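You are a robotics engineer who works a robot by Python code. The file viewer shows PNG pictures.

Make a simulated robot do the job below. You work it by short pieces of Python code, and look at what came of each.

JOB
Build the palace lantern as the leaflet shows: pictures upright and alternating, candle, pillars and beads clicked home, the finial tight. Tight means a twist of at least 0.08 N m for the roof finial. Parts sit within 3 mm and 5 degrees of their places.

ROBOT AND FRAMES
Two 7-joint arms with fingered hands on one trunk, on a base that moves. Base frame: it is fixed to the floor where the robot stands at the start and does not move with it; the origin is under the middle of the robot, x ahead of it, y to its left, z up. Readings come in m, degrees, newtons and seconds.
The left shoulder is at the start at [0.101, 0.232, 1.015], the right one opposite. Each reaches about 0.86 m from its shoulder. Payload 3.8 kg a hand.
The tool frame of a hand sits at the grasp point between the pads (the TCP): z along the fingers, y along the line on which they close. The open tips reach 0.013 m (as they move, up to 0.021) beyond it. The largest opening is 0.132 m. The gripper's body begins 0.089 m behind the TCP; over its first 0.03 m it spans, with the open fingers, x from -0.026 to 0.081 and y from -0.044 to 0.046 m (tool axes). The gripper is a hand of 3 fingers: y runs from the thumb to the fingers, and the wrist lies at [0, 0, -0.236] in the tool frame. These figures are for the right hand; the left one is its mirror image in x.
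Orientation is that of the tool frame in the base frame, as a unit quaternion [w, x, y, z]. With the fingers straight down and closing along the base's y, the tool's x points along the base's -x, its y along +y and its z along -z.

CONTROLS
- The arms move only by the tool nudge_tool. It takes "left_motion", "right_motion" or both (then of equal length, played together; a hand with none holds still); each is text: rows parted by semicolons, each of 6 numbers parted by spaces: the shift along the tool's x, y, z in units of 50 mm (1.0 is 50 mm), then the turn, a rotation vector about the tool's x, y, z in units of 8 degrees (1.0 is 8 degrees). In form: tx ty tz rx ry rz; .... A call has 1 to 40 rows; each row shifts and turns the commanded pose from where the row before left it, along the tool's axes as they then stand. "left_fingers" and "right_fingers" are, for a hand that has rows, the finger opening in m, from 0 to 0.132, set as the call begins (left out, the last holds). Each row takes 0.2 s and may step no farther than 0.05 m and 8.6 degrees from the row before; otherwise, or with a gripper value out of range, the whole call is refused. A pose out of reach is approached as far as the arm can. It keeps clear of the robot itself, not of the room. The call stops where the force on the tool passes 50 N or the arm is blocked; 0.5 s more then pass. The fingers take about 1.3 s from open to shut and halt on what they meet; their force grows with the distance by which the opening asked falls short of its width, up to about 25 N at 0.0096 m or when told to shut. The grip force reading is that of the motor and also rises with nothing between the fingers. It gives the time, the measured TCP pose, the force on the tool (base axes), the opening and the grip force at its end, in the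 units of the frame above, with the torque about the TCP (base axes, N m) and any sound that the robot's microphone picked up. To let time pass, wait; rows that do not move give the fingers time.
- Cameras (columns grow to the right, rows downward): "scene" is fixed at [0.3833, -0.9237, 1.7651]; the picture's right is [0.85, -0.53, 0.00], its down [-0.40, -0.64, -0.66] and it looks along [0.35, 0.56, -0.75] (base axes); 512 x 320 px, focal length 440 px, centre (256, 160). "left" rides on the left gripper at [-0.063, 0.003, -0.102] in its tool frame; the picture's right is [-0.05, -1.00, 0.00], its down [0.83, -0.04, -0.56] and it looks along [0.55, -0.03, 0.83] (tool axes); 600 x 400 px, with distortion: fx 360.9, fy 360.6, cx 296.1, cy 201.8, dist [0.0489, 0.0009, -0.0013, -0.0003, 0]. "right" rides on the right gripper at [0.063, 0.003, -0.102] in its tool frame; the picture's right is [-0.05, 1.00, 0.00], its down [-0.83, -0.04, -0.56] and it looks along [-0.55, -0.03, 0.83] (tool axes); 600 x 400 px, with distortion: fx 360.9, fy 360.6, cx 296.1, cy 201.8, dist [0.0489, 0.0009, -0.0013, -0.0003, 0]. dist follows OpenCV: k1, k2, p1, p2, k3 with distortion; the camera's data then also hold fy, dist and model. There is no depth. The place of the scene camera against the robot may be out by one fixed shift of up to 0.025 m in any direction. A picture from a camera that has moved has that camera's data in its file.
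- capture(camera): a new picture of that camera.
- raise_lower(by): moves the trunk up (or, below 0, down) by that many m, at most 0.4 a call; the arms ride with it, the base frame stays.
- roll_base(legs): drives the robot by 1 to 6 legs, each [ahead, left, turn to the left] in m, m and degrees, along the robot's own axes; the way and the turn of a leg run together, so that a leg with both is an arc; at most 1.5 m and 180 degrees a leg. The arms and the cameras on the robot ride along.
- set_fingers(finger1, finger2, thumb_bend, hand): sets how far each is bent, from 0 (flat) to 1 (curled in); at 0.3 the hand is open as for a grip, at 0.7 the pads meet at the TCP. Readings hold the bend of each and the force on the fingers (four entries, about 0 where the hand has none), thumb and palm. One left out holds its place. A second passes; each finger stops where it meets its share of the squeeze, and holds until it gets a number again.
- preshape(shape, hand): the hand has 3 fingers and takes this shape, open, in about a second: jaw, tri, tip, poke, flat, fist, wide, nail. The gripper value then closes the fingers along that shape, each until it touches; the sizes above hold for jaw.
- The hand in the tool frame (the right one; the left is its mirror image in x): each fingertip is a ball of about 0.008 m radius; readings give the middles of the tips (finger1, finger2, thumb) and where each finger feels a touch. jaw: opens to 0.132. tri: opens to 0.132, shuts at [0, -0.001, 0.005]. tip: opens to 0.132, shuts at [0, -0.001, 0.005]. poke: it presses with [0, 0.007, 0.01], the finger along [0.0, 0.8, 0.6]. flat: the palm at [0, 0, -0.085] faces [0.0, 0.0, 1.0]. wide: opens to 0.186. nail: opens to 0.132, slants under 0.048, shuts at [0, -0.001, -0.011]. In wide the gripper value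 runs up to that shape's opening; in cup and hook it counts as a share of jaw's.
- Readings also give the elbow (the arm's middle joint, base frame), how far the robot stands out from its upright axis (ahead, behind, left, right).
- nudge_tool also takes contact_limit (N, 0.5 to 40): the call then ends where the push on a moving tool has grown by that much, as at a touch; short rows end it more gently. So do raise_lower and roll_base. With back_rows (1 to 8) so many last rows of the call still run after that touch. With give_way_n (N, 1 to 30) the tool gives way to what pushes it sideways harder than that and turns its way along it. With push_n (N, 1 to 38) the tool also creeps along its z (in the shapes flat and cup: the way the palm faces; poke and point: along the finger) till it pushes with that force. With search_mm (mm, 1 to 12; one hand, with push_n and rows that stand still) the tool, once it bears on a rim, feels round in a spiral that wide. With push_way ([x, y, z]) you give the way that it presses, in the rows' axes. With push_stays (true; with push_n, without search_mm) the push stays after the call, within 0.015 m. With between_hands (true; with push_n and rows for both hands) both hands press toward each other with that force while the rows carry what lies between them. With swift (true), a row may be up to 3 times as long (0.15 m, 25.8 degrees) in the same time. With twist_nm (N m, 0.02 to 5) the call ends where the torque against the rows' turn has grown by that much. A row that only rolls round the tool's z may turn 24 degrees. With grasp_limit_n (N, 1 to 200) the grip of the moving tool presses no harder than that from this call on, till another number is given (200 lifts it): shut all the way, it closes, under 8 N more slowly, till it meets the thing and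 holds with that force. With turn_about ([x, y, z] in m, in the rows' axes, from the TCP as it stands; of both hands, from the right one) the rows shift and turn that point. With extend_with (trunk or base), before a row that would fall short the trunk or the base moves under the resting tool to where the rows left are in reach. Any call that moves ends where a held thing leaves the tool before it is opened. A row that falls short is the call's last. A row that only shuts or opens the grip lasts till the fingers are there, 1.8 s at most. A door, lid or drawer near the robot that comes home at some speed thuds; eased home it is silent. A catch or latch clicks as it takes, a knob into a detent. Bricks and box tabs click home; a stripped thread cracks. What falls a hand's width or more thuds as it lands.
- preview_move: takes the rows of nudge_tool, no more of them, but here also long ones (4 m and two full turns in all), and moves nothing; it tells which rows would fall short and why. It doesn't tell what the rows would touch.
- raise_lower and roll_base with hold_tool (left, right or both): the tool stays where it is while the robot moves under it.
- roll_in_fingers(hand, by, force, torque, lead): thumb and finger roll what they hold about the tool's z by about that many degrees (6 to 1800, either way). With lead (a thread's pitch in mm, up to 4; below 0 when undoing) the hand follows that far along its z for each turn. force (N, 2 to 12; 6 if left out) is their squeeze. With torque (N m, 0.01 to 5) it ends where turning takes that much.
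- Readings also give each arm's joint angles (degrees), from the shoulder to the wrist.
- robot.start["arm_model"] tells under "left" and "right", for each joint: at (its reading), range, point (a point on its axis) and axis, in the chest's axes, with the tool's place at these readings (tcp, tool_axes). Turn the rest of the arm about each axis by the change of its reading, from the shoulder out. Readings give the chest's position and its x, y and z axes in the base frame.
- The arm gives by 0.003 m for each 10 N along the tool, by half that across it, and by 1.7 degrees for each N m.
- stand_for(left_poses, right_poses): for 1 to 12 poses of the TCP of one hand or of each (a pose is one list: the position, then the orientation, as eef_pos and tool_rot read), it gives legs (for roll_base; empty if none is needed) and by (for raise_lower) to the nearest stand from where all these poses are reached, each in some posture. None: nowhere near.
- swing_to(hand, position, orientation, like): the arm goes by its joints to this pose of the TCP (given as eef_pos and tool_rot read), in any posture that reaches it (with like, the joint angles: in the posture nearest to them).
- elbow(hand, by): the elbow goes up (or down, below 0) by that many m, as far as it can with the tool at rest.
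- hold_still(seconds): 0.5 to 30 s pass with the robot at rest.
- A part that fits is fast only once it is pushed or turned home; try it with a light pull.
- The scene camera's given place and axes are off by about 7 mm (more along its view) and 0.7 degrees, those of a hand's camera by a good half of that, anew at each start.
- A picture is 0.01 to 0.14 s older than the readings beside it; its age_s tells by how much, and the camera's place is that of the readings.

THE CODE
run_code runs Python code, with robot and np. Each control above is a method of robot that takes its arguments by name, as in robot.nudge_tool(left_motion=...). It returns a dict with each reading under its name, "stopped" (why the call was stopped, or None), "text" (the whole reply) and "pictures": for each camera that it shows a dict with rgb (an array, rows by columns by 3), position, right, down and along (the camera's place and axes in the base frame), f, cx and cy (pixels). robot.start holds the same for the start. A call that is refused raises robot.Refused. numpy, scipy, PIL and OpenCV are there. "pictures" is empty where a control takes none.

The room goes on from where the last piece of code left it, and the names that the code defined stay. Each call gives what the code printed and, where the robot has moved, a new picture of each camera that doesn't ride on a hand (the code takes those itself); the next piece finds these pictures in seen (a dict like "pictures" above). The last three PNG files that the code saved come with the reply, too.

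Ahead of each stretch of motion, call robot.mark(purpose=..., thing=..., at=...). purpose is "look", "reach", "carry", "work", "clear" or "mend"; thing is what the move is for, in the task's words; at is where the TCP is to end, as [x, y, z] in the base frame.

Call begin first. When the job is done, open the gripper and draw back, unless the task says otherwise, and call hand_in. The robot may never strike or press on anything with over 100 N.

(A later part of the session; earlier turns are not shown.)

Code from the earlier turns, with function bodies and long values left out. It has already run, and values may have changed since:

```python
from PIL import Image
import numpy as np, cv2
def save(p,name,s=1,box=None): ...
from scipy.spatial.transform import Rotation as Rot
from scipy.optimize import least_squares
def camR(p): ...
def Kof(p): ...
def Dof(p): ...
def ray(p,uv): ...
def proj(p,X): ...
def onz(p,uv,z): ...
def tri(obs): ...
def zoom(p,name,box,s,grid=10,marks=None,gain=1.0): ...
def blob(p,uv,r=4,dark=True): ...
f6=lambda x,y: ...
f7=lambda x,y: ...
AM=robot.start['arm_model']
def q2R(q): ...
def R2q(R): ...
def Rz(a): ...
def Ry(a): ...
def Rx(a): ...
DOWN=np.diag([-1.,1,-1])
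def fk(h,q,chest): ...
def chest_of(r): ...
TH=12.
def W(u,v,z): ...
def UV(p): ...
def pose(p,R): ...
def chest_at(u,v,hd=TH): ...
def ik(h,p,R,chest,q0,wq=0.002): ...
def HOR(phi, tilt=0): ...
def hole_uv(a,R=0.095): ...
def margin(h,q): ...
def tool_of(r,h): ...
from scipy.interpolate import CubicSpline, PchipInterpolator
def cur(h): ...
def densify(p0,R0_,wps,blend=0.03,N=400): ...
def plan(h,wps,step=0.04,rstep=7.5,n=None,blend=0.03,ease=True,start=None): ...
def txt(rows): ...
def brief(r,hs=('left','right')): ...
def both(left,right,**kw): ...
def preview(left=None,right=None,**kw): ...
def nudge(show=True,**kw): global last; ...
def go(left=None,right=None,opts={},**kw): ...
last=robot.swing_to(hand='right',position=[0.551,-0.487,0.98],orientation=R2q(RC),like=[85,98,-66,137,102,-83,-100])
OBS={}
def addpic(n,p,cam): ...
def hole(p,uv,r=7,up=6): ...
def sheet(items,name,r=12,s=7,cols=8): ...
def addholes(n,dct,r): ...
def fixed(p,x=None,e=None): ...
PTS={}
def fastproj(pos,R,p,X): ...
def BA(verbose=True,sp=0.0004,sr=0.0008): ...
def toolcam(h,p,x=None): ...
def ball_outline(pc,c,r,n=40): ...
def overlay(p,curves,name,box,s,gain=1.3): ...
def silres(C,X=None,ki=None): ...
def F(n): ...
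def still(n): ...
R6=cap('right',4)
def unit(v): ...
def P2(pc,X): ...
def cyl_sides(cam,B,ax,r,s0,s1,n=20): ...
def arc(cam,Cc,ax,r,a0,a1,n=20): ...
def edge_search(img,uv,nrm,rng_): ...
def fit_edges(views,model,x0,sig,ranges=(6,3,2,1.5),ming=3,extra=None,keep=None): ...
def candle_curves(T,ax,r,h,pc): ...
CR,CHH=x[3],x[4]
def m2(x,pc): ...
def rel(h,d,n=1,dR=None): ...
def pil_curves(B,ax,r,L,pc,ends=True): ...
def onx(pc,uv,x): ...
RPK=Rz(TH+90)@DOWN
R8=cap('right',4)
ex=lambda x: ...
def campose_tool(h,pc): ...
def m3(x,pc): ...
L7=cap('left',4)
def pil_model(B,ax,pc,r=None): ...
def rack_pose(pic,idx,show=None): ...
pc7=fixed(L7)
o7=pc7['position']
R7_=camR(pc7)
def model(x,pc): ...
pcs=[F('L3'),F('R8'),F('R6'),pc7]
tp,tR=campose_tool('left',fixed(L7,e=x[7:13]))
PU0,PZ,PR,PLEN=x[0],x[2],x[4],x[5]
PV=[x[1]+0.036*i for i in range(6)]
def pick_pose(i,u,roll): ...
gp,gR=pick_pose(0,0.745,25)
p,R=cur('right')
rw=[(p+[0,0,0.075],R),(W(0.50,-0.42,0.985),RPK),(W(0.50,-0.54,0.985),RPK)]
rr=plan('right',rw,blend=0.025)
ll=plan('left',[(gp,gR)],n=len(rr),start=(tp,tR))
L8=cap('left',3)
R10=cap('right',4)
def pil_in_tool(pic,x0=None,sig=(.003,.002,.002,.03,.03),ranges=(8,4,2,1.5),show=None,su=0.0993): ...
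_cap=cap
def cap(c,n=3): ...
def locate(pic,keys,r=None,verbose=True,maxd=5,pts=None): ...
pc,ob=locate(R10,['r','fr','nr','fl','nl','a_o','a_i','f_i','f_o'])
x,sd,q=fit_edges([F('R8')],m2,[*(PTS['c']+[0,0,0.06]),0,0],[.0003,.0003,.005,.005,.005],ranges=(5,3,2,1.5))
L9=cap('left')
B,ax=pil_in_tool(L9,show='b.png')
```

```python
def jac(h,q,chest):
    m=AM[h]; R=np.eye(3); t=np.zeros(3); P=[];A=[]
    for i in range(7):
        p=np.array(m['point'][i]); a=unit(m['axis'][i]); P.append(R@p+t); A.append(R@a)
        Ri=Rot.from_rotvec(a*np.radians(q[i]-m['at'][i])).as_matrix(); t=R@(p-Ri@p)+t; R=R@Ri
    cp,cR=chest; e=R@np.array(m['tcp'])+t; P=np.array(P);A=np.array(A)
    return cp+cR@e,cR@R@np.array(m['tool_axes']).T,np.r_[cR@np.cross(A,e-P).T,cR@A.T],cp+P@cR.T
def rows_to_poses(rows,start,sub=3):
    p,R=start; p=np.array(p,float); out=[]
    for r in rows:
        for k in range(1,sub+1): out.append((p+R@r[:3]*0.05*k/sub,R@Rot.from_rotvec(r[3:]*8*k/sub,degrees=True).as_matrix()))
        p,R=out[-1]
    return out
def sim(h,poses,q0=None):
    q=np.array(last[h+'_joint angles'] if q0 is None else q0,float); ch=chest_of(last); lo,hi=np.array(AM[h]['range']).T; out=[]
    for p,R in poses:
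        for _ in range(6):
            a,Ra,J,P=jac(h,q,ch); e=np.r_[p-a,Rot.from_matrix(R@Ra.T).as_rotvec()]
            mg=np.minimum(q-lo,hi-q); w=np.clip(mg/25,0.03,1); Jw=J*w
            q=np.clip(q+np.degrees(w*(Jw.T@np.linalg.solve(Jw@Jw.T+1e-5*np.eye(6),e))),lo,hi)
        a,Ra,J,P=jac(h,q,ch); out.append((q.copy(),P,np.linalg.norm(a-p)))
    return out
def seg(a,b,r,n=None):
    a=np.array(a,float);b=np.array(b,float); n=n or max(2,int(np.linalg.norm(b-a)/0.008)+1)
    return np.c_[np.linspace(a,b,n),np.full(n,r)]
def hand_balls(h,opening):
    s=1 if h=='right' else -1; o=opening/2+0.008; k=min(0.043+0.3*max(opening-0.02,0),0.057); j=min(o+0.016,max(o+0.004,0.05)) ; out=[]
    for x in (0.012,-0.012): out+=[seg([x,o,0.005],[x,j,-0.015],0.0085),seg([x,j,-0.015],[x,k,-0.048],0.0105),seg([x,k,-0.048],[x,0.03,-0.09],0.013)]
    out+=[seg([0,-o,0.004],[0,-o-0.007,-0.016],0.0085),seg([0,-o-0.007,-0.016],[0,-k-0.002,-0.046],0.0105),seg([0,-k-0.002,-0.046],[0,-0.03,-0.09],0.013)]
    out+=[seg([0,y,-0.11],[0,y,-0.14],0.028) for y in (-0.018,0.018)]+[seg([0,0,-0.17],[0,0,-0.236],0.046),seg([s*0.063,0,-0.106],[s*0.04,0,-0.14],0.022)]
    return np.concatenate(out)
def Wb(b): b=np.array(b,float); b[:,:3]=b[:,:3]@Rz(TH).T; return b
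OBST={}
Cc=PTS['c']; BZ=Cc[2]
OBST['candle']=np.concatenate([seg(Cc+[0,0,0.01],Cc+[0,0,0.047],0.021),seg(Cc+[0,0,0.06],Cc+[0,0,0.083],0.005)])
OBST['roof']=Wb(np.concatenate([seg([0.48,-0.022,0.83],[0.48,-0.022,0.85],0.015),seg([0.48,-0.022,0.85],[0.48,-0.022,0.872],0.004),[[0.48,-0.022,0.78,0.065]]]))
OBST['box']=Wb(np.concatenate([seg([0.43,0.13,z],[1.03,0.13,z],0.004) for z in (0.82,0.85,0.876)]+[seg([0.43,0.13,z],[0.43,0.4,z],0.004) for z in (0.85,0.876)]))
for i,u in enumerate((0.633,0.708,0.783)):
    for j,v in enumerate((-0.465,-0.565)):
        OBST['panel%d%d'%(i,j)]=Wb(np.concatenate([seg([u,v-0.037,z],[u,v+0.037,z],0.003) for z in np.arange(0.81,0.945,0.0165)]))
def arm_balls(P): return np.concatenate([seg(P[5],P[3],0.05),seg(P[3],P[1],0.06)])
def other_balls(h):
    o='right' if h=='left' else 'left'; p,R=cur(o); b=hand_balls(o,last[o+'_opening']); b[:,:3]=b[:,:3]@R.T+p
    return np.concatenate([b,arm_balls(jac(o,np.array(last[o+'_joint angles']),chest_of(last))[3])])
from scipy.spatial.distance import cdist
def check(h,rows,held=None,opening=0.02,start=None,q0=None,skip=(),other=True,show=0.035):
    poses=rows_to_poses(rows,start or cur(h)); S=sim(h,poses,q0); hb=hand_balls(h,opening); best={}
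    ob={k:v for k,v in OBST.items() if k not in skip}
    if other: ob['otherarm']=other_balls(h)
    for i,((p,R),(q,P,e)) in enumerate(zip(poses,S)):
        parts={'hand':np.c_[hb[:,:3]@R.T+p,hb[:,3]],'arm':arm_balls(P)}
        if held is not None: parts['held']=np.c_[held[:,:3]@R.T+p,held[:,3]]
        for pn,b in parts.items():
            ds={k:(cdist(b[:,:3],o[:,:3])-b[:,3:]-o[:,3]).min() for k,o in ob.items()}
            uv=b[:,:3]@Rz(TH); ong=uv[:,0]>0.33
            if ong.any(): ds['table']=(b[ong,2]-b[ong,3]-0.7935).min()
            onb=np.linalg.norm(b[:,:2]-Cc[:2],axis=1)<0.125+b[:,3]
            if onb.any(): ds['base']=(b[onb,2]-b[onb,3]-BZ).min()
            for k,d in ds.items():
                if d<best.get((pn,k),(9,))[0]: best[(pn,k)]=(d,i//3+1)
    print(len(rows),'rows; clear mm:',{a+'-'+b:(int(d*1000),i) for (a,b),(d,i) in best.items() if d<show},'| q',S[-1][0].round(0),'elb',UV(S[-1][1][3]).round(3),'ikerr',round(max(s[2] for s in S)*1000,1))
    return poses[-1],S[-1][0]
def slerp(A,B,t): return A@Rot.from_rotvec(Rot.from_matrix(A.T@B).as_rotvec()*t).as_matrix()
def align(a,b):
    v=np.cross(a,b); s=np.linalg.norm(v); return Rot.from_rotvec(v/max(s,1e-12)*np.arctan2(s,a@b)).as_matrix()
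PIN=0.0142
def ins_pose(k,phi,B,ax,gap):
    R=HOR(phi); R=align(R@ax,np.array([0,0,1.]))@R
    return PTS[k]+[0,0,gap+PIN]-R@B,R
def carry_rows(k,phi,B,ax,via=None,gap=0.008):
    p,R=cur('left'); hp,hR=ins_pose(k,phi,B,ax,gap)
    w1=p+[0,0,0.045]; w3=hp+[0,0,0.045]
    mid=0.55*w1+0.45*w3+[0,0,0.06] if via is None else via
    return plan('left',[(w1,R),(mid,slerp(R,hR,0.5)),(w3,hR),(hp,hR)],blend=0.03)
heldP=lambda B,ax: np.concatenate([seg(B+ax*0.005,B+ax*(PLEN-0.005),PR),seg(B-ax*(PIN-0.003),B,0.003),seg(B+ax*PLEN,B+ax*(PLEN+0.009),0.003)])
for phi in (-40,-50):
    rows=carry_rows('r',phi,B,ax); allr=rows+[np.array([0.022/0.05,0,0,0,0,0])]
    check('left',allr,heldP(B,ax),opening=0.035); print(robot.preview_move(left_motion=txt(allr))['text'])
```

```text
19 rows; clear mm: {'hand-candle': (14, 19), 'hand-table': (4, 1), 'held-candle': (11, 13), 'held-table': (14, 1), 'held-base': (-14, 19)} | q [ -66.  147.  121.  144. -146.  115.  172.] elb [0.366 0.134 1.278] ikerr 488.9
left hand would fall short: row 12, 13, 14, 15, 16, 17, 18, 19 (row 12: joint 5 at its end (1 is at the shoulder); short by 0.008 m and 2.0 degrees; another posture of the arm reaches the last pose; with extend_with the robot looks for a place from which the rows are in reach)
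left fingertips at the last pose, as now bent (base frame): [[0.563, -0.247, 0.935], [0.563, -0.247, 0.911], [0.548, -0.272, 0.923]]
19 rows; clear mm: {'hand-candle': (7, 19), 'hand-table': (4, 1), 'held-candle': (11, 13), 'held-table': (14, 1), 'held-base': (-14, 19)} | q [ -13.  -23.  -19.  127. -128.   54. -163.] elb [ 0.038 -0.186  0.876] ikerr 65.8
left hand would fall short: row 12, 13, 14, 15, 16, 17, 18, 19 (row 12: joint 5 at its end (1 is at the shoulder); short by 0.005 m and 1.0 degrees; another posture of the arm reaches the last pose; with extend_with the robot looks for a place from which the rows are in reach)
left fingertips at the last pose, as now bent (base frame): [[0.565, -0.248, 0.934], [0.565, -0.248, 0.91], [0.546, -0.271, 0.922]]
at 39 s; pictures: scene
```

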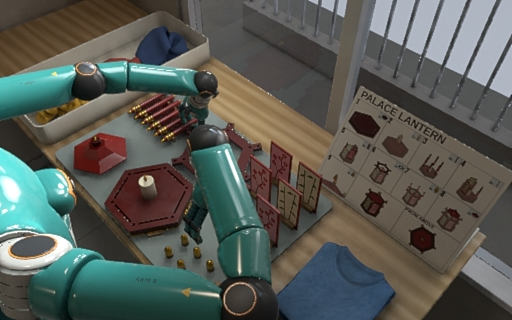

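```python
def ikz(h,p,R,q0,ez,chest=None):
    chest=chest or chest_of(last); lo,hi=np.array(AM[h]['range']).T; lo=lo+.5; hi=hi-.5
    def f(q):
        a,Ra,J,P=jac(h,q,chest)
        return np.r_[(a-p)*100,Rot.from_matrix(Ra@R.T).as_rotvec()*30,(P[3][2]-ez)*20]
    s=least_squares(f,np.clip(q0,lo+.1,hi-.1),bounds=(lo,hi),max_nfev=50)
    return s.x,np.linalg.norm(s.fun[:6]),jac(h,s.x,chest)[3]
for k,phis in [('r',(-40,-50)),('fr',(-30,-60,-80)),('nr',(-60,-85)),('fl',(-30,-50)),('nl',(-60,-80)),('l',(-40,-60))]:
    for phi in phis:
        p,R=ins_pose(k,phi,B,ax,0.008)
        for ez in (0.90,0.97,1.04):
            o=''
            for q0 in ([45,45,-70,125,-130,20,-90],[45,45,-70,125,-80,-20,-140]):
                q,e,P=ikz('left',p,R,np.array(q0,float),ez)
                o+=' | '+(str(q.round(0).astype(int))+' e'+str(UV(P[3]).round(2)) if e<0.05 else '--')
            print(k,phi,ez,o)
```

```text
r -40 0.9  | [ -19  -22  -30  131 -140   41 -157] e[ 0.01 -0.19  0.89] | --
r -40 0.97  | -- | --
r -40 1.04  | -- | [  80   34 -109  133  -45  -87 -165] e[0.46 0.02 1.04]
r -50 0.9  | -- | --
r -50 0.97  | -- | --
r -50 1.04  | -- | [  75   43 -103  133  -51  -66 -164] e[0.43 0.08 1.04]
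fr -30 0.9  | [  -4  -22  -18  125 -150   36 -143] e[ 0.08 -0.18  0.86] | --
fr -30 0.97  | -- | --
fr -30 1.04  | -- | [  75   43  -98  128  -42  -79 -165] e[0.44 0.08 1.04]
fr -60 0.9  | [  30   38  -36  118 -115   14 -114] e[0.27 0.12 0.9 ] | --
fr -60 0.97  | -- | [  44   52  -55  119  -50   -8 -169] e[0.32 0.16 0.97]
fr -60 1.04  | -- | [  62   58  -78  120  -72  -24 -138] e[0.37 0.16 1.04]
fr -80 0.9  | -- | [  35   34  -27  103  -65   41 -161] e[0.3 0.1 0.9]
fr -80 0.97  | -- | --
fr -80 1.04  | [  62   57  -70  105 -163  -24  -45] e[0.38 0.16 1.04] | --
nr -60 0.9  | [   6   41  -43  143 -163   15  -85] e[0.13 0.14 0.89] | --
nr -60 0.97  | -- | --
nr -60 1.04  | -- | --
nr -85 0.9  | -- | [  16   43  -32  131  -74   34 -156] e[0.19 0.15 0.9 ]
nr -85 0.97  | -- | --
nr -85 1.04  | [  52   66  -77  133 -137  -15  -85] e[0.33 0.2  1.04] | [  52   66  -77  133 -137  -15  -85] e[0.33 0.2  1.04]
fl -30 0.9  | -- | --
fl -30 0.97  | -- | --
fl -30 1.04  | -- | [  57   63  -85  134  -52  -62 -163] e[0.35 0.18 1.04]
fl -50 0.9  | [  15   42  -21  125 -109   15 -122] e[0.19 0.15 0.9 ] | --
fl -50 0.97  | -- | [  25   58  -39  125  -53   -7 -168] e[0.24 0.2  0.97]
fl -50 1.04  | -- | [  43   69  -62  126  -75  -24 -138] e[0.29 0.22 1.04]
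nl -60 0.9  | -- | --
nl -60 0.97  | -- | --
nl -60 1.04  | -- | --
nl -80 0.9  | -- | --
nl -80 0.97  | -- | --
nl -80 1.04  | -- | --
l -40 0.9  | [ -11   35  -11  140 -118   16 -124] e[0.04 0.13 0.9 ] | --
l -40 0.97  | -- | --
l -40 1.04  | -- | [  17   75  -53  142  -73  -34 -154] e[0.2  0.25 1.04]
l -60 0.9  | -- | --
l -60 0.97  | -- | --
l -60 1.04  | [  10   74  -33  130 -154  -17  -66] e[0.18 0.25 1.04] | [  10   74  -33  130 -154  -17  -66] e[0.18 0.25 1.04]
at 39 s; pictures: none, as the robot has not moved
```

```python
def static_clear(h,p,R,P,opening,obst,held=None):
    hb=hand_balls(h,opening); parts=[np.c_[hb[:,:3]@R.T+p,hb[:,3]],arm_balls(P)]
    if held is not None: parts.append(np.c_[held[:,:3]@R.T+p,held[:,3]])
    b=np.concatenate(parts); ds={k:(cdist(b[:,:3],o[:,:3])-b[:,3:]-o[:,3]).min() for k,o in obst.items()}
    k=min(ds,key=ds.get); return ds[k],k
def pil_obst(k): return np.concatenate([seg(PTS[k]+[0,0,0.008],PTS[k]+[0,0,PLEN-0.006],PR+0.001),seg(PTS[k]+[0,0,PLEN],PTS[k]+[0,0,PLEN+0.01],0.0035)])
ORDER=['r','fr','nr','fl','nl','l']
for n,k in enumerate(ORDER):
    ob=dict(OBST); ob.update({'P'+j:pil_obst(j) for j in ORDER[:n]})
    for phi in range(-20,-111,-15):
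        p,R=ins_pose(k,phi,B,ax,-PIN); o=''
        for ez in (1.04,1.09,1.14):
            got='--'
            for q0 in ([60,60,-80,130,-70,-40,-150],[50,70,-70,130,-140,-25,-80]):
                q,e,P=ikz('left',p,R,np.array(q0,float),ez)
                if e<0.05 and abs(P[3][2]-ez)<0.01:
                    d,kk=static_clear('left',p,R,P,0.035,ob); got='%s m%d %s%d'%(q.round(0).astype(int).tolist(),margin('left',q),kk,d*1000); break
            o+=' | '+got
        print(k,phi,o)
```

```text
r -20  | -- | -- | --
r -35  | [83, 26, -115, 129, -43, -98, -161] m11 candle17 | [95, 19, -125, 129, -35, -108, -148] m7 candle17 | --
r -50  | [77, 41, -108, 130, -54, -69, -159] m12 candle7 | [90, 35, -122, 129, -51, -81, -149] m14 candle7 | [103, 25, -135, 129, -45, -95, -137] m12 candle7
r -65  | [70, 51, -96, 126, -68, -39, -148] m18 candle-6 | [84, 48, -113, 125, -68, -52, -140] m18 candle-6 | [98, 40, -129, 125, -65, -67, -132] m17 candle-6
r -80  | [67, 54, -87, 117, -111, -21, -102] m26 candle-10 | [81, 53, -104, 117, -98, -34, -110] m27 candle-10 | [95, 47, -122, 117, -90, -49, -111] m24 candle-10
r -95  | [69, 52, -83, 105, -163, -30, -48] m0 candle-8 | [81, 51, -100, 105, -140, -36, -67] m24 candle-8 | [95, 47, -118, 105, -120, -46, -81] m28 candle-8
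r -110  | -- | [84, 46, -99, 91, -161, -51, -45] m3 candle-2 | [97, 42, -118, 91, -140, -58, -60] m23 candle-2
fr -20  | [80, 32, -106, 123, -37, -98, -160] m11 candle-10 | [92, 27, -118, 122, -28, -106, -148] m9 candle-10 | [104, 19, -129, 122, -16, -112, -132] m3 candle-10
fr -35  | [74, 45, -100, 125, -47, -72, -159] m12 candle-8 | [87, 41, -115, 124, -44, -82, -149] m19 candle-8 | [100, 33, -129, 124, -38, -93, -137] m17 candle-8
fr -50  | [67, 54, -90, 121, -60, -44, -150] m21 candle-2 | [82, 52, -107, 121, -60, -56, -141] m22 candle-2 | [96, 46, -125, 121, -57, -69, -132] m22 candle-2
fr -65  | [63, 58, -80, 113, -95, -23, -115] m30 candle7 | [78, 58, -99, 113, -88, -36, -116] m30 candle7 | [93, 53, -119, 113, -81, -50, -114] m27 candle7
fr -80  | [64, 56, -76, 102, -156, -27, -53] m8 candle16 | [78, 57, -95, 102, -130, -34, -73] m33 candle16 | [92, 53, -116, 102, -112, -46, -84] m30 candle16
fr -95  | -- | [81, 52, -95, 87, -155, -49, -47] m8 candle26 | [95, 48, -118, 87, -133, -58, -61] m29 candle26
fr -110  | -- | [85, 43, -99, 68, -163, -70, -37] m1 candle42 | [99, 37, -127, 68, -138, -78, -52] m19 candle42
nr -20  | -- | -- | --
nr -35  | -- | -- | --
nr -50  | [79, 38, -129, 141, -65, -89, -162] m2 candle47 | [96, 20, -144, 140, -56, -112, -149] m2 candle47 | --
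nr -65  | [64, 59, -106, 139, -76, -46, -154] m5 candle40 | [84, 50, -129, 138, -75, -67, -148] m5 candle40 | [100, 33, -146, 137, -70, -89, -141] m0 candle40
nr -80  | [56, 64, -88, 132, -110, -22, -115] m11 candle30 | [75, 62, -111, 132, -99, -37, -123] m12 candle30 | [94, 52, -133, 131, -91, -56, -126] m12 candle30
nr -95  | [59, 63, -83, 123, -163, -26, -57] m0 candle17 | [74, 63, -101, 123, -139, -32, -79] m21 candle17 | [91, 57, -123, 122, -120, -44, -95] m21 candle17
nr -110  | -- | [78, 58, -100, 112, -163, -44, -52] m0 candle7 | [92, 54, -118, 111, -145, -50, -69] m19 candle7
fl -20  | [69, 53, -101, 131, -49, -85, -161] m11 candle16 | [85, 48, -119, 131, -44, -97, -150] m12 candle16 | [99, 37, -135, 131, -34, -109, -135] m6 candle16
fl -35  | [55, 64, -85, 130, -59, -54, -156] m14 candle26 | [75, 63, -107, 129, -59, -67, -147] m14 candle26 | [93, 55, -130, 129, -56, -82, -137] m15 candle26
fl -50  | [46, 69, -69, 123, -82, -28, -133] m21 roof23 | [65, 71, -93, 123, -80, -41, -129] m20 roof23 | [86, 66, -119, 123, -76, -57, -124] m21 roof23
fl -65  | [45, 68, -61, 113, -143, -22, -69] m21 roof0 | [62, 72, -85, 113, -120, -32, -88] m30 roof0 | [83, 70, -112, 113, -105, -45, -97] m31 roof0
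fl -80  | -- | [66, 69, -84, 100, -152, -42, -54] m11 roof26 | [85, 67, -111, 100, -132, -51, -69] m31 roof26
fl -95  | -- | [74, 62, -91, 85, -163, -60, -41] m0 box59 | [89, 60, -115, 85, -145, -66, -54] m18 box63
fl -110  | -- | -- | [95, 47, -127, 67, -146, -86, -50] m18 candle71
nl -20  | -- | -- | --
nl -35  | -- | -- | --
nl -50  | -- | [77, 61, -138, 143, -85, -79, -151] m0 Pnr67 | --
nl -65  | [15, 75, -53, 138, -130, -19, -103] m6 candle66 | [46, 81, -91, 139, -109, -36, -123] m5 candle66 | [85, 70, -138, 138, -98, -62, -131] m6 candle66
nl -80  | -- | [42, 81, -76, 130, -149, -32, -77] m13 candle61 | [75, 79, -116, 130, -127, -44, -98] m13 candle61
nl -95  | -- | -- | [77, 77, -110, 121, -151, -47, -71] m12 roof29
nl -110  | -- | -- | [83, 70, -112, 111, -163, -59, -57] m0 roof0
l -20  | [65, 59, -115, 142, -64, -95, -162] m1 Pnl7 | -- | --
l -35  | [31, 74, -74, 140, -74, -50, -156] m3 Pnl18 | [64, 73, -113, 140, -74, -71, -149] m3 Pnl18 | [91, 56, -146, 139, -69, -97, -140] m0 Pnl18
l -50  | [15, 75, -47, 133, -103, -23, -122] m10 Pnl35 | [39, 82, -77, 134, -95, -39, -127] m10 Pnl35 | [76, 79, -121, 134, -90, -58, -128] m10 Pnl35
l -65  | [16, 74, -39, 124, -163, -24, -57] m0 roof30 | [35, 82, -64, 125, -135, -31, -83] m19 roof30 | [67, 84, -104, 125, -118, -44, -98] m19 roof30
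l -80  | -- | [43, 80, -66, 114, -163, -42, -52] m1 roof9 | [70, 82, -101, 114, -143, -49, -70] m20 roof9
l -95  | -- | -- | [77, 76, -105, 102, -157, -61, -56] m6 roof10
l -110  | -- | -- | [85, 67, -111, 89, -163, -76, -49] m0 roof31
at 39 s; pictures: none, as the robot has not moved
```

```python
INS={'r':(-42,1.09),'fr':(-80,1.12),'nr':(-82,1.11),'fl':(-48,1.10),'nl':(-80,1.14),'l':(-55,1.12)}
def ins_q(k,p,R,dz=0):
    for q0 in ([80,50,-110,125,-70,-60,-140],[70,70,-100,125,-130,-35,-85]):
        q,e,P=ikz('left',p,R,np.array(q0,float),INS[k][1]+dz)
        if e<0.05: return q
def check_q(h,qs,held=None,opening=0.02,skip=(),show=0.04):
    ch=chest_of(last); hb=hand_balls(h,opening); best={}; ob={k:v for k,v in OBST.items() if k not in skip}; ob['otherarm']=other_balls(h); tr=[]
    for i,q in enumerate(qs):
        p,R,J,P=jac(h,q,ch); tr.append(p)
        parts={'hand':np.c_[hb[:,:3]@R.T+p,hb[:,3]],'arm':arm_balls(P)}
        if held is not None: parts['held']=np.c_[held[:,:3]@R.T+p,held[:,3]]
        for pn,b in parts.items():
            ds={k:(cdist(b[:,:3],o[:,:3])-b[:,3:]-o[:,3]).min() for k,o in ob.items()}
            ong=(b[:,:3]@Rz(TH))[:,0]>0.33
            if ong.any(): ds['table']=(b[ong,2]-b[ong,3]-BZ).min()
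            for k,d in ds.items():
                if d<best.get((pn,k),(9,))[0]: best[(pn,k)]=(d,round(i/(len(qs)-1),2))
    tr=np.array(tr); d=unit(tr[-1]-tr[0]); dev=np.linalg.norm(np.cross(tr-tr[0],d),axis=1).max()
    print('clear mm:',{a+'-'+b:(int(d*1000),i) for (a,b),(d,i) in best.items() if d<show},'dev',round(dev,3),[UV(t).round(2).tolist() for t in tr[::len(tr)//5]])
p,R=cur('left'); q0=np.array(last['left_joint angles'])
qa=sim('left',[(p+[0,0,0.01*i],R) for i in range(1,8)])[-1][0]
hp,hR=ins_pose('r',-42,B,ax,0.04); qb=ins_q('r',hp,hR,0.02); print(qa.round(0),qb.round(0))
check_q('left',np.linspace(qa,qb,41),heldP(B,ax))
ch=chest_of(last)
way=[(p+[0,0,0.05],R)]+[jac('left',q,ch)[:2] for q in np.linspace(qa,qb,16)[1:]]+[ins_pose('r',-42,B,ax,0.008)]
rows=plan('left',way,blend=0.02); print(len(rows),robot.preview_move(left_motion=txt(rows))['text'])
```

```text
[ 101.   25.  -86.   42. -102.   95.  -52.] [  94.   32. -116.  138.  -39.  -93. -157.]
clear mm: {'hand-candle': (8, 0.65), 'hand-panel00': (-11, 0.45), 'hand-panel01': (34, 0.47), 'hand-panel10': (15, 0.33), 'hand-otherarm': (32, 0.75), 'hand-table': (-25, 0.28), 'arm-candle': (5, 0.65), 'held-panel00': (-8, 0.38), 'held-panel01': (24, 0.45), 'held-panel10': (2, 0.3), 'held-otherarm': (26, 0.6), 'held-table': (-70, 0.38)} dev 0.204 [[0.74, -0.12, 0.88], [0.73, -0.3, 0.82], [0.63, -0.45, 0.83], [0.53, -0.51, 0.9], [0.49, -0.47, 0.96], [0.48, -0.37, 0.98]]
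27 every row is in reach
left fingertips at the last pose, as now bent (base frame): [[0.564, -0.248, 0.957], [0.564, -0.248, 0.933], [0.548, -0.272, 0.944]]
at 39 s; pictures: scene
```

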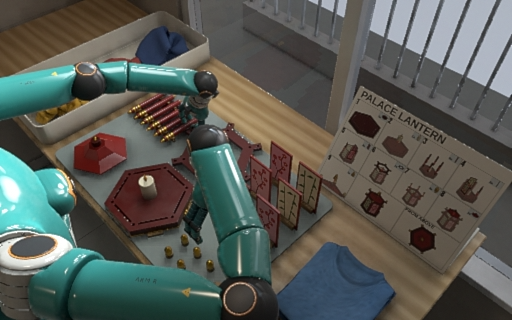

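```python
def wrist_path(h,qa,qb,pts,n=14,ch=None):
    """TCP along the smooth curve through pts; wrist joints and elbow height interpolated"""
    ch=ch or chest_of(last); pts=np.array(pts); s=np.r_[0,np.cumsum(np.linalg.norm(np.diff(pts,axis=0),axis=1))]; cs=CubicSpline(s/s[-1],pts,bc_type='natural')
    za,zb=jac(h,qa,ch)[3][3][2],jac(h,qb,ch)[3][3][2]; q=np.array(qa,float); out=[];qs=[q.copy()]
    for t in np.linspace(0,1,n+1)[1:]:
        w=qa[4:]+(qb[4:]-qa[4:])*t; p=cs(t); ez=za+(zb-za)*t
        def f(y):
            a,_,_,P=jac(h,np.r_[y,w],ch); return np.r_[(a-p)*100,(P[3][2]-ez)*20]
        y=least_squares(f,q[:4],max_nfev=30).x; q=np.r_[y,w]; qs.append(q); out.append(jac(h,q,ch)[:2])
    return out,np.array(qs)
def dens(qs,k=3): return np.array([a+(b-a)*t for a,b in zip(qs[:-1],qs[1:]) for t in np.arange(k)/k]+[qs[-1]])
way,qs=wrist_path('left',qa,qb,[p+[0,0,0.07],W(0.655,-0.22,0.99),W(0.55,-0.325,1.01),hp])
print(qs.round(0)[::2]); check_q('left',dens(qs),heldP(B,ax))
end=ins_pose('r',-42,B,ax,0.008)
rows=plan('left',[(p+[0,0,0.05],R)]+way+[end],blend=0.025); print(len(rows),robot.preview_move(left_motion=txt(rows+[np.array([0.44,0,0,0,0,0])]))['text'])
check('left',rows,heldP(B,ax))
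```

```text
[[ 101.   25.  -86.   42. -102.   95.  -52.]
 [  86.   57.  -64.   87.  -93.   68.  -67.]
 [  77.   68.  -61.  102.  -84.   41.  -82.]
 [  72.   73.  -65.  112.  -75.   14.  -97.]
 [  73.   72.  -76.  121.  -66.  -13. -112.]
 [  80.   64.  -91.  130.  -57.  -40. -127.]
 [  87.   51. -105.  136.  -48.  -66. -142.]
 [  94.   32. -116.  138.  -39.  -93. -157.]]
clear mm: {'hand-table': (36, 0.02), 'held-table': (39, 1.0)} dev 0.076 [[0.74, -0.12, 0.88], [0.71, -0.16, 0.94], [0.67, -0.21, 0.98], [0.62, -0.26, 1.01], [0.56, -0.32, 1.01], [0.5, -0.36, 0.99]]
24 every row is in reach
left fingertips at the last pose, as now bent (base frame): [[0.563, -0.248, 0.934], [0.563, -0.247, 0.91], [0.548, -0.272, 0.922]]
24 rows; clear mm: {'hand-candle': (26, 24), 'hand-table': (7, 1), 'held-table': (14, 1), 'held-base': (7, 24)} | q [  -4.   -1.  -35.  132. -160.   30. -119.] elb [ 0.062 -0.077  0.839] ikerr 0.0
at 39 s; pictures: scene
```

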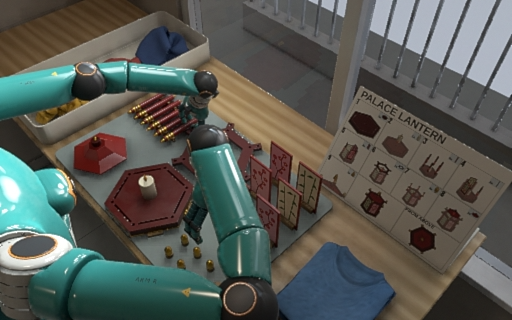

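```python
robot.mark(purpose='carry',thing='pillar',at=(end[0]-[0,0,0.022]).tolist())
t0=last['time_s']; nudge(left_motion=txt(rows)); print(last['time_s']-t0,last['left_finger forces'],(cur('left')[0]-end[0])*1000,Rot.from_matrix(cur('left')[1]@end[1].T).as_rotvec(degrees=True))
L10=cap('left',4); R11=cap('right',4); save(L10,'a.png',2); save(R11,'b.png',2)
B,ax=pil_in_tool(L10,show='c.png')
```

```text
left p [ 0.5519 -0.2593  0.944 ] uv [ 0.4859 -0.3684] F [0.0, -0.2, -0.7] T [0.01, -0.02, 0.03] open 0.0119 g 24.7 q [  -4   -2  -35  132 -161   31 -119] elb [ 0.06  -0.08   0.841]
  >> left joints allow a turn about the tool's z of: [50.0, 0.0]
5.199999999999996 [11.1, 11.1, 0.0, 0.1, 22.9, 0.1] [ 1.6487 -2.055  -0.1855] [0.1088 0.1344 0.0017]
pillar in tool mm [ 1.1 -0.3  3.4] deg [-0.06 -0.73] (0.13, 75, 78)
at 44 s; pictures: scene, a.png, b.png, c.png
```

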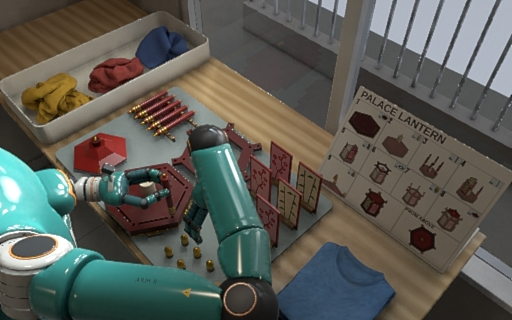

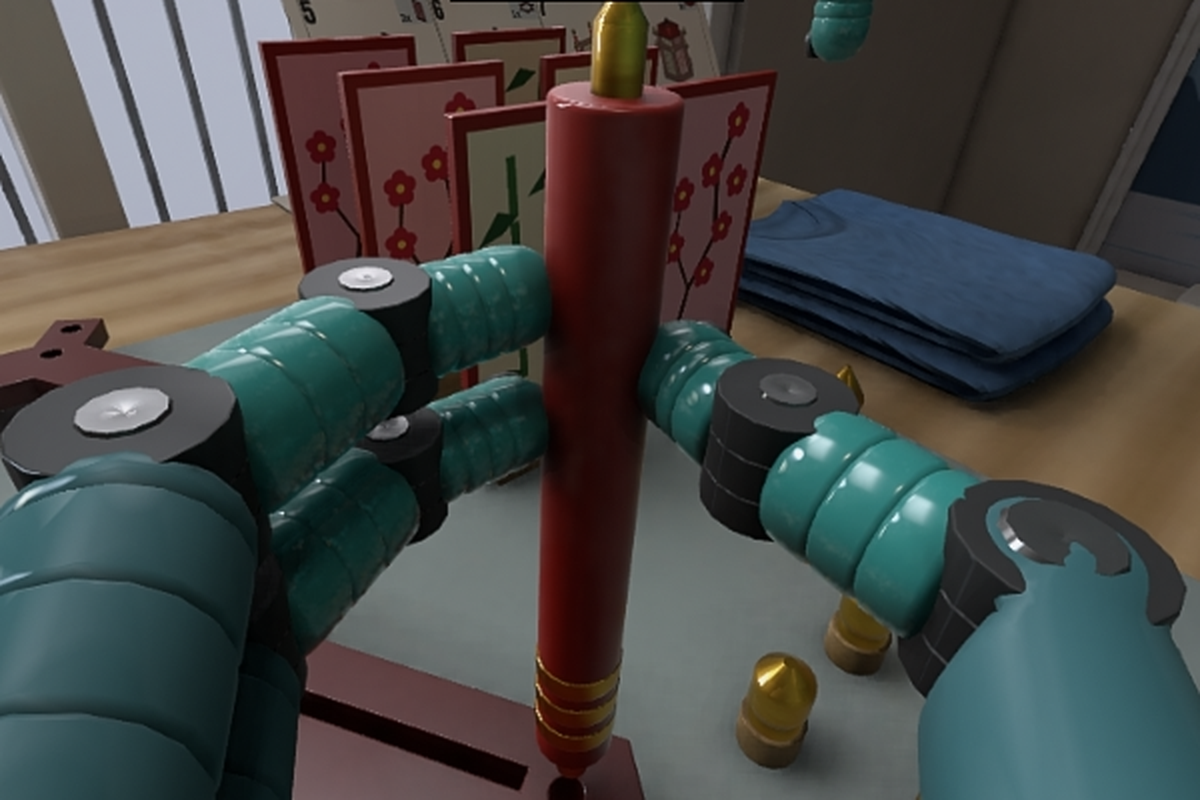

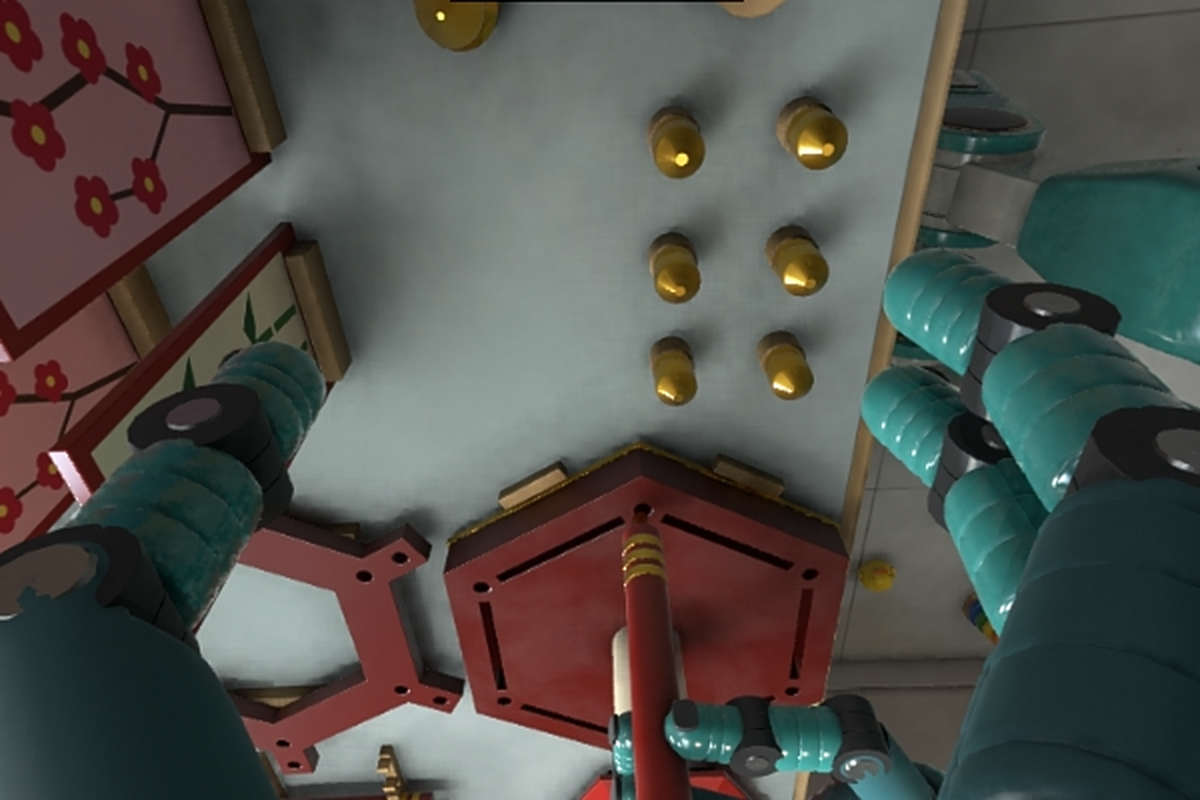

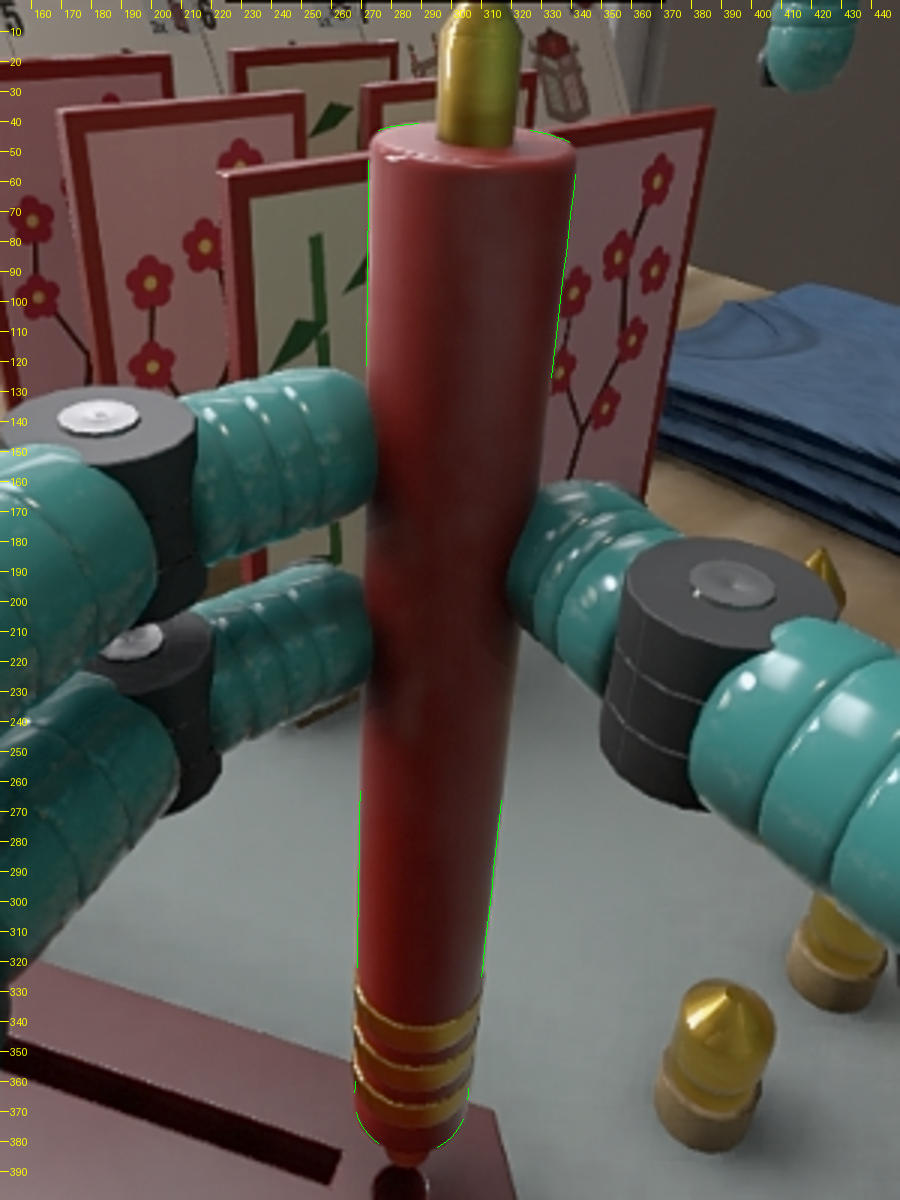

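```python
HR=0.0040
def hover_fit(k,Lp,Rp,B,ax,keys=('fr','nr','fl','nl','r','a_o','a_i','f_i','f_o'),show=True,s1=0.07):
    pr,ob=locate(Rp,[j for j in keys if j!=k and 'P'+j not in OBST])
    pl=fixed(Lp); tp0,tR0=campose_tool('left',pl); mp,mR=cur('left'); tp0=(tp0+mp)/2; dp0=tp0-campose_tool('left',pl)[0]
    def tool(x): return tp0+x[:3],Rot.from_rotvec(x[3:6]).as_matrix()@tR0
    tc=toolcam('left',Lp)
    def model(x,pc):
        tp,tR=tool(x)
        if pc is pr:
            Bw=tp+tR@B; aw=tR@ax; o=pc['position']
            return cyl_sides(o,Bw,aw,PR,0.001,0.005,3)+cyl_sides(o,Bw,aw,PR,0.03,s1,14)+[arc(o,Bw+aw*0.0003,aw,PR,-70,-30,5),arc(o,Bw+aw*0.0003,aw,PR,30,70,5)]+cyl_sides(o,Bw,aw,0.0034,-0.011,-0.008,3)
        t=np.linspace(0,2*np.pi,24); c=PTS[k]+HR*np.c_[np.cos(t),np.sin(t),0*t]
        return [(c-tp)@tR]
    x,sd,q=fit_edges([pr,tc],model,np.zeros(6),[.0007]*3+[.001]*3,ranges=(4,3,2,1.5),ming=1.5)
    tp,tR=tool(x); pin=tp+tR@(B-ax*PIN); aw=tR@ax
    print('fit',(x*1000).round(1),q,'pin-hole mm',((pin-PTS[k])*1000).round(1),'tilt deg',np.degrees(aw[:2]).round(2))
    if show:
        uv=P2(pr,PTS[k])[0].astype(int); a=overlay(Rp,[(P2(pr,c),(0,255,0)) for c in model(x,pr)]+[(P2(pr,pin),(255,255,0))],'a.png',(uv[0]-35,uv[1]-15,uv[0]+35,uv[1]+65),9,gain=1.6)
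        b=overlay(Lp,[(P2(tc,c),(0,255,0)) for c in model(x,tc)]+[(P2(tc,B-ax*PIN),(255,255,0))],'a.png',(250,330,320,400),9,gain=1.6)
        im=Image.new('RGB',(1260,720)); im.paste(a,(0,0)); im.paste(b,(630,0)); im.save('a.png')
    return tp,tR,pin,aw
tp,tR,pin,aw=hover_fit('r',L10,R11,B,ax)
```

```text
locate {'fr': 0.0, 'nr': 0.3, 'fl': 0.0, 'nl': 0.1, 'a_o': 0.1, 'a_i': 0.1, 'f_i': 0.2, 'f_o': 0.0} [ 0.   0.6  0.7 -0.2  0.1 -0. ]
fit [ 2.  -1.  -3.8 -0.2  0.2 -0. ] (0.47, 47, 63) pin-hole mm [ 3.1 -3.4  3.8] tilt deg [-0.53  0.  ]
at 44 s; pictures: a.png
```

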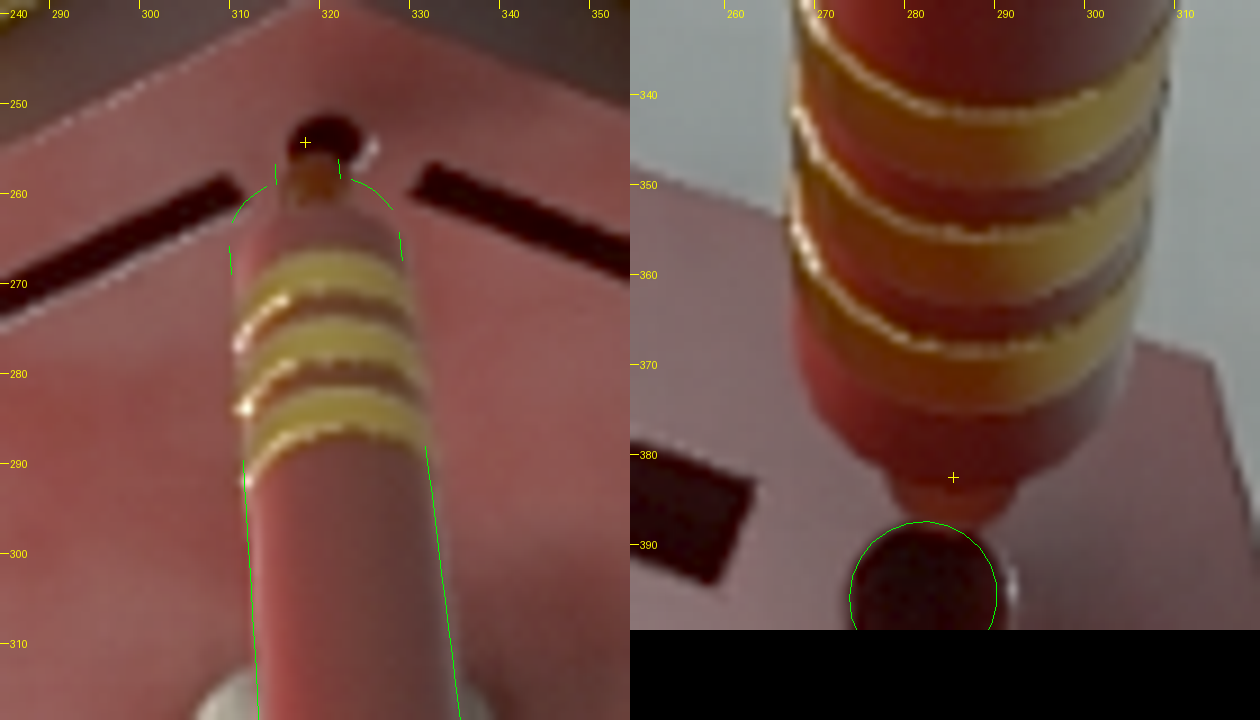

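```python
pl=fixed(L10); ks=['r','bf1','bf2','fin','b_o','b_i','a_o','c_o','c_i']
print({k:P2(pl,PTS[k])[0].round(1) for k in ks})
cv=[(P2(pl,PTS[k]),(0,255,0)) for k in ks]
im=Image.new('RGB',(1500,1000))
for i,b in enumerate([(10,145,60,195),(370,315,420,365),(400,165,450,215),(255,350,305,400)]): im.paste(overlay(L10,cv,'a.png',b,10,gain=1.6),(500*(i%3),500*(i//3)))
im.save('a.png')
zoom(L10,'b.png',(120,5,400,100),5,gain=1.4)
```

```text
{'r': array([280.9, 394.4]), 'bf1': array([393.1, 329.4]), 'bf2': array([438.1, 287.6]), 'fin': array([423.1, 182.3]), 'b_o': array([144.2, 190.5]), 'b_i': array([116.5, 199.4]), 'a_o': array([118.6, 288.5]), 'c_o': array([ 36.5, 165.3]), 'c_i': array([ 26.6, 177.5])}
at 44 s; pictures: a.png, b.png
```

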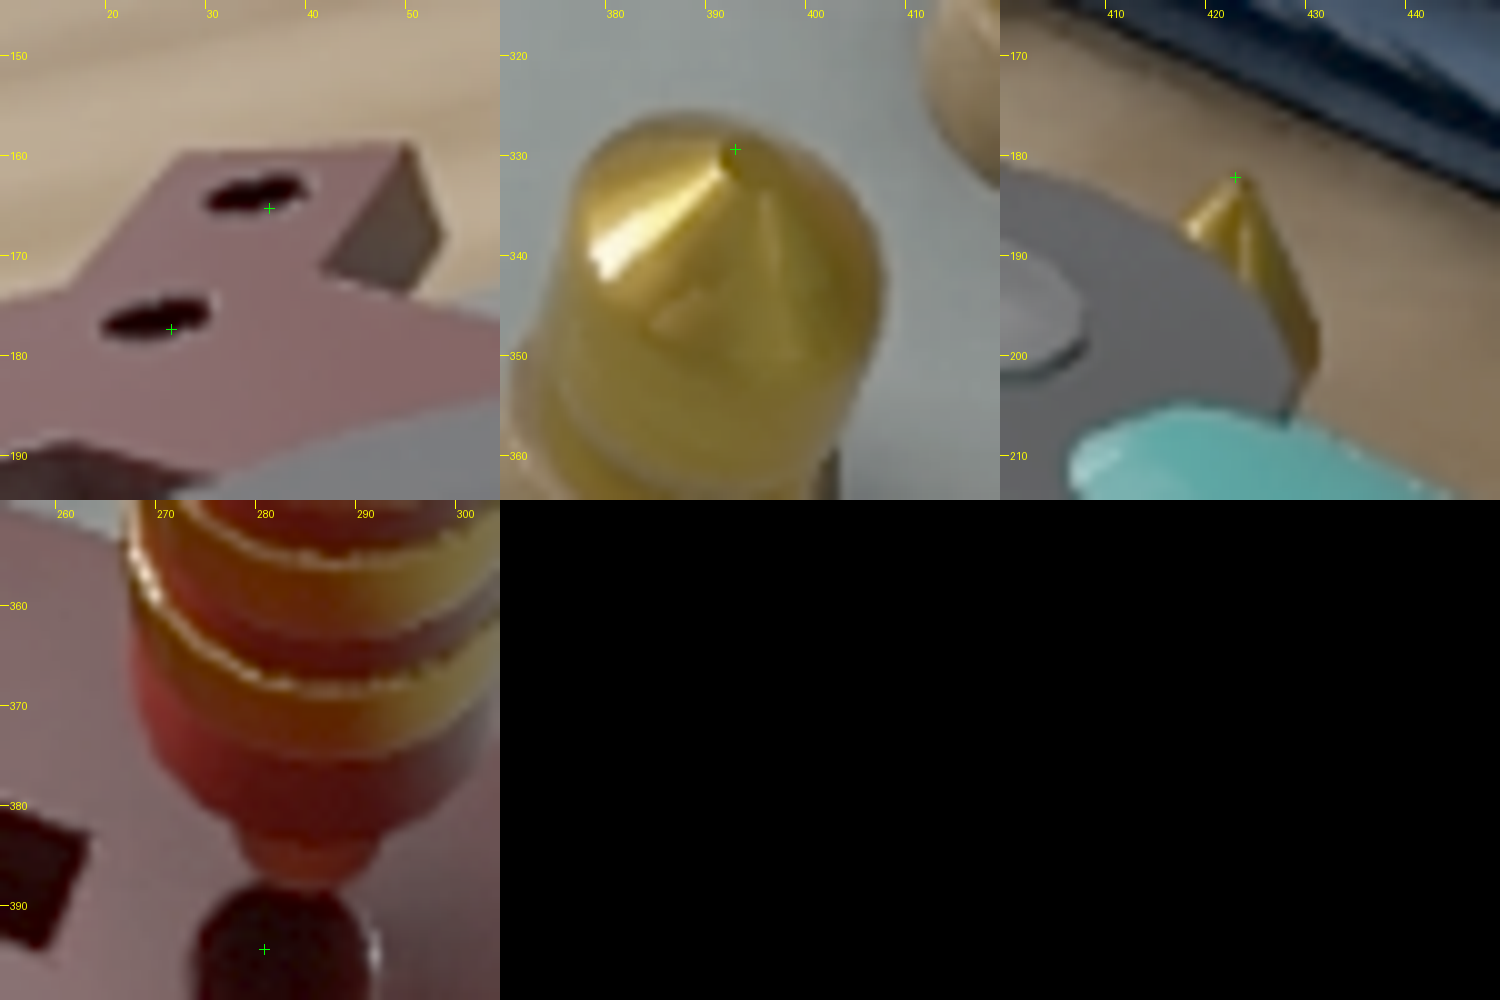

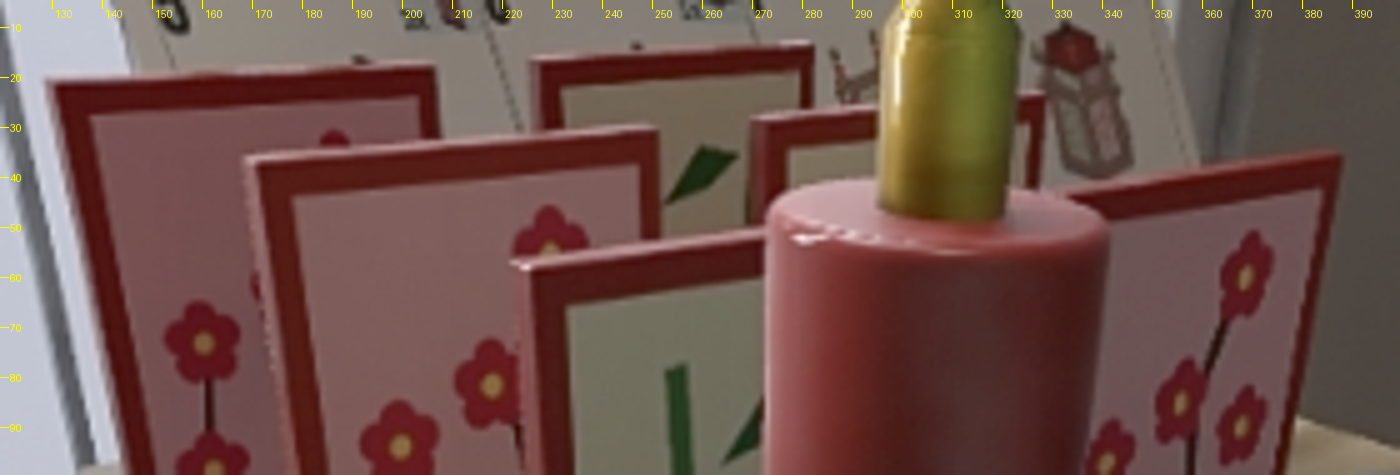

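```python
addpic('L10',L10,'left'); OBS['L10'].update(r=(282.7,396.8),bf1=(393.2,331.2),fin=(423.2,182.6),c_o=(34.9,163.8),c_i=(25.0,176.2))
addpic('R10',R10,'right'); OBS['R10'].update(locate(R10,['r','fr','nr','fl','nl','a_o','a_i','f_i','f_o'])[1])
BA(1)
B,ax=pil_in_tool(L10)
tp,tR=campose_tool('left',F('L10')); pin=tp+tR@(B-ax*PIN); print(tp-cur('left')[0],(pin-PTS['r'])*1000,np.degrees((tR@ax)[:2]))
pr,_=locate(R11,['fr','nr','fl','nl','a_o','a_i','f_i','f_o'])
Bw=tp+tR@B; aw=tR@ax; o=pr['position']
cv=[(P2(pr,c),(0,255,0)) for c in cyl_sides(o,Bw,aw,PR,0,0.12)+[arc(o,Bw,aw,PR,-90,90)]+cyl_sides(o,Bw,aw,0.0034,-0.012,-0.006)+[arc(o,Bw-aw*0.013,aw,0.003,-90,90)]]
t=np.linspace(0,2*np.pi,30); cv+=[(P2(pr,PTS['r']+0.0044*np.c_[np.cos(t),np.sin(t),0*t]),(255,255,0))]
overlay(R11,cv,'a.png',(285,240,365,350),9,gain=1.6)
# pin radius and hole radius
m=lambda x,pc:[PTS[k]+x[0]*np.c_[np.cos(t),np.sin(t),0*t] for k in ('fr','nl','l')]
print(fit_edges([F('R6')],m,[0.0044],[0.001],ranges=(3,2,1.5)))
tc=toolcam('left',L10); m=lambda x,pc:cyl_sides(pc['position'],B,ax,x[0],PLEN+0.002,PLEN+0.006,8); print(fit_edges([tc],m,[0.0033],[0.001],ranges=(3,2,1.5)))
```

```text
locate {'r': 0.1, 'fr': 0.1, 'nr': 0.3, 'fl': 0.0, 'nl': 0.1, 'a_o': 0.1, 'a_i': 0.1, 'f_i': 0.2, 'f_o': 0.1} [-0.   0.6  0.8 -0.4  0.3  0.1]
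scene [ 6.  -7.7 -8.1] [ 0.15  0.32 -0.07] sd [4.2 4.9 2.9] [0.22 0.2  0.14]
left [-2.  -0.8  7.4] [ 0.02 -0.   -0.02] sd [0.4 0.3 0.4] [0.08 0.08 0.06]
right [-0.4 -1.9 -8.9] [-0.47  0.21  0.34] sd [0.3 0.3 0.4] [0.05 0.06 0.05]
{'S0': (0.1, 0.2, [0.0, -0.0, -0.0]), 'R0': (0.19, 0.7, [0.0, -0.6, -0.0]), 'R1': (0.13, 0.2, [-0.6, 0.1, 0.4]), 'R3': (0.24, 1.3, [0.4, 0.1, -0.3]), 'L2': (0.24, 0.7, [0.0, -0.0, -0.7]), 'R4': (0.17, 0.3, [0.2, 0.1, -0.1]), 'L3': (0.09, 0.2, [-0.1, 0.1, 0.1]), 'R6': (0.16, 0.3, [0.6, -0.4, -0.5]), 'R8': (0.12, 0.4, [-1.1, -0.2, 0.6]), 'L10': (0.28, 0.6, [-0.3, -0.3, 0.4]), 'R10': (0.11, 0.3, [0.1, 0.4, 0.3])}
pillar in tool mm [1.3 0.  3.9] deg [ 0.05 -0.61] (0.13, 75, 78)
[-0.0008 -0.0003  0.0005] [ 1.6541 -2.4718  7.611 ] [-0.3504  0.0493]
locate {'fr': 0.1, 'nr': 0.2, 'fl': 0.1, 'nl': 0.1, 'a_o': 0.1, 'a_i': 0.1, 'f_i': 0.1, 'f_o': 0.0} [ 0.1  0.5  0.5 -0.1  0.1 -0.1]
(array([0.0044]), array([0.]), (0.22, 87, 90))
(array([0.0034]), array([0.]), (0.27, 16, 16))
at 44 s; pictures: a.png
```

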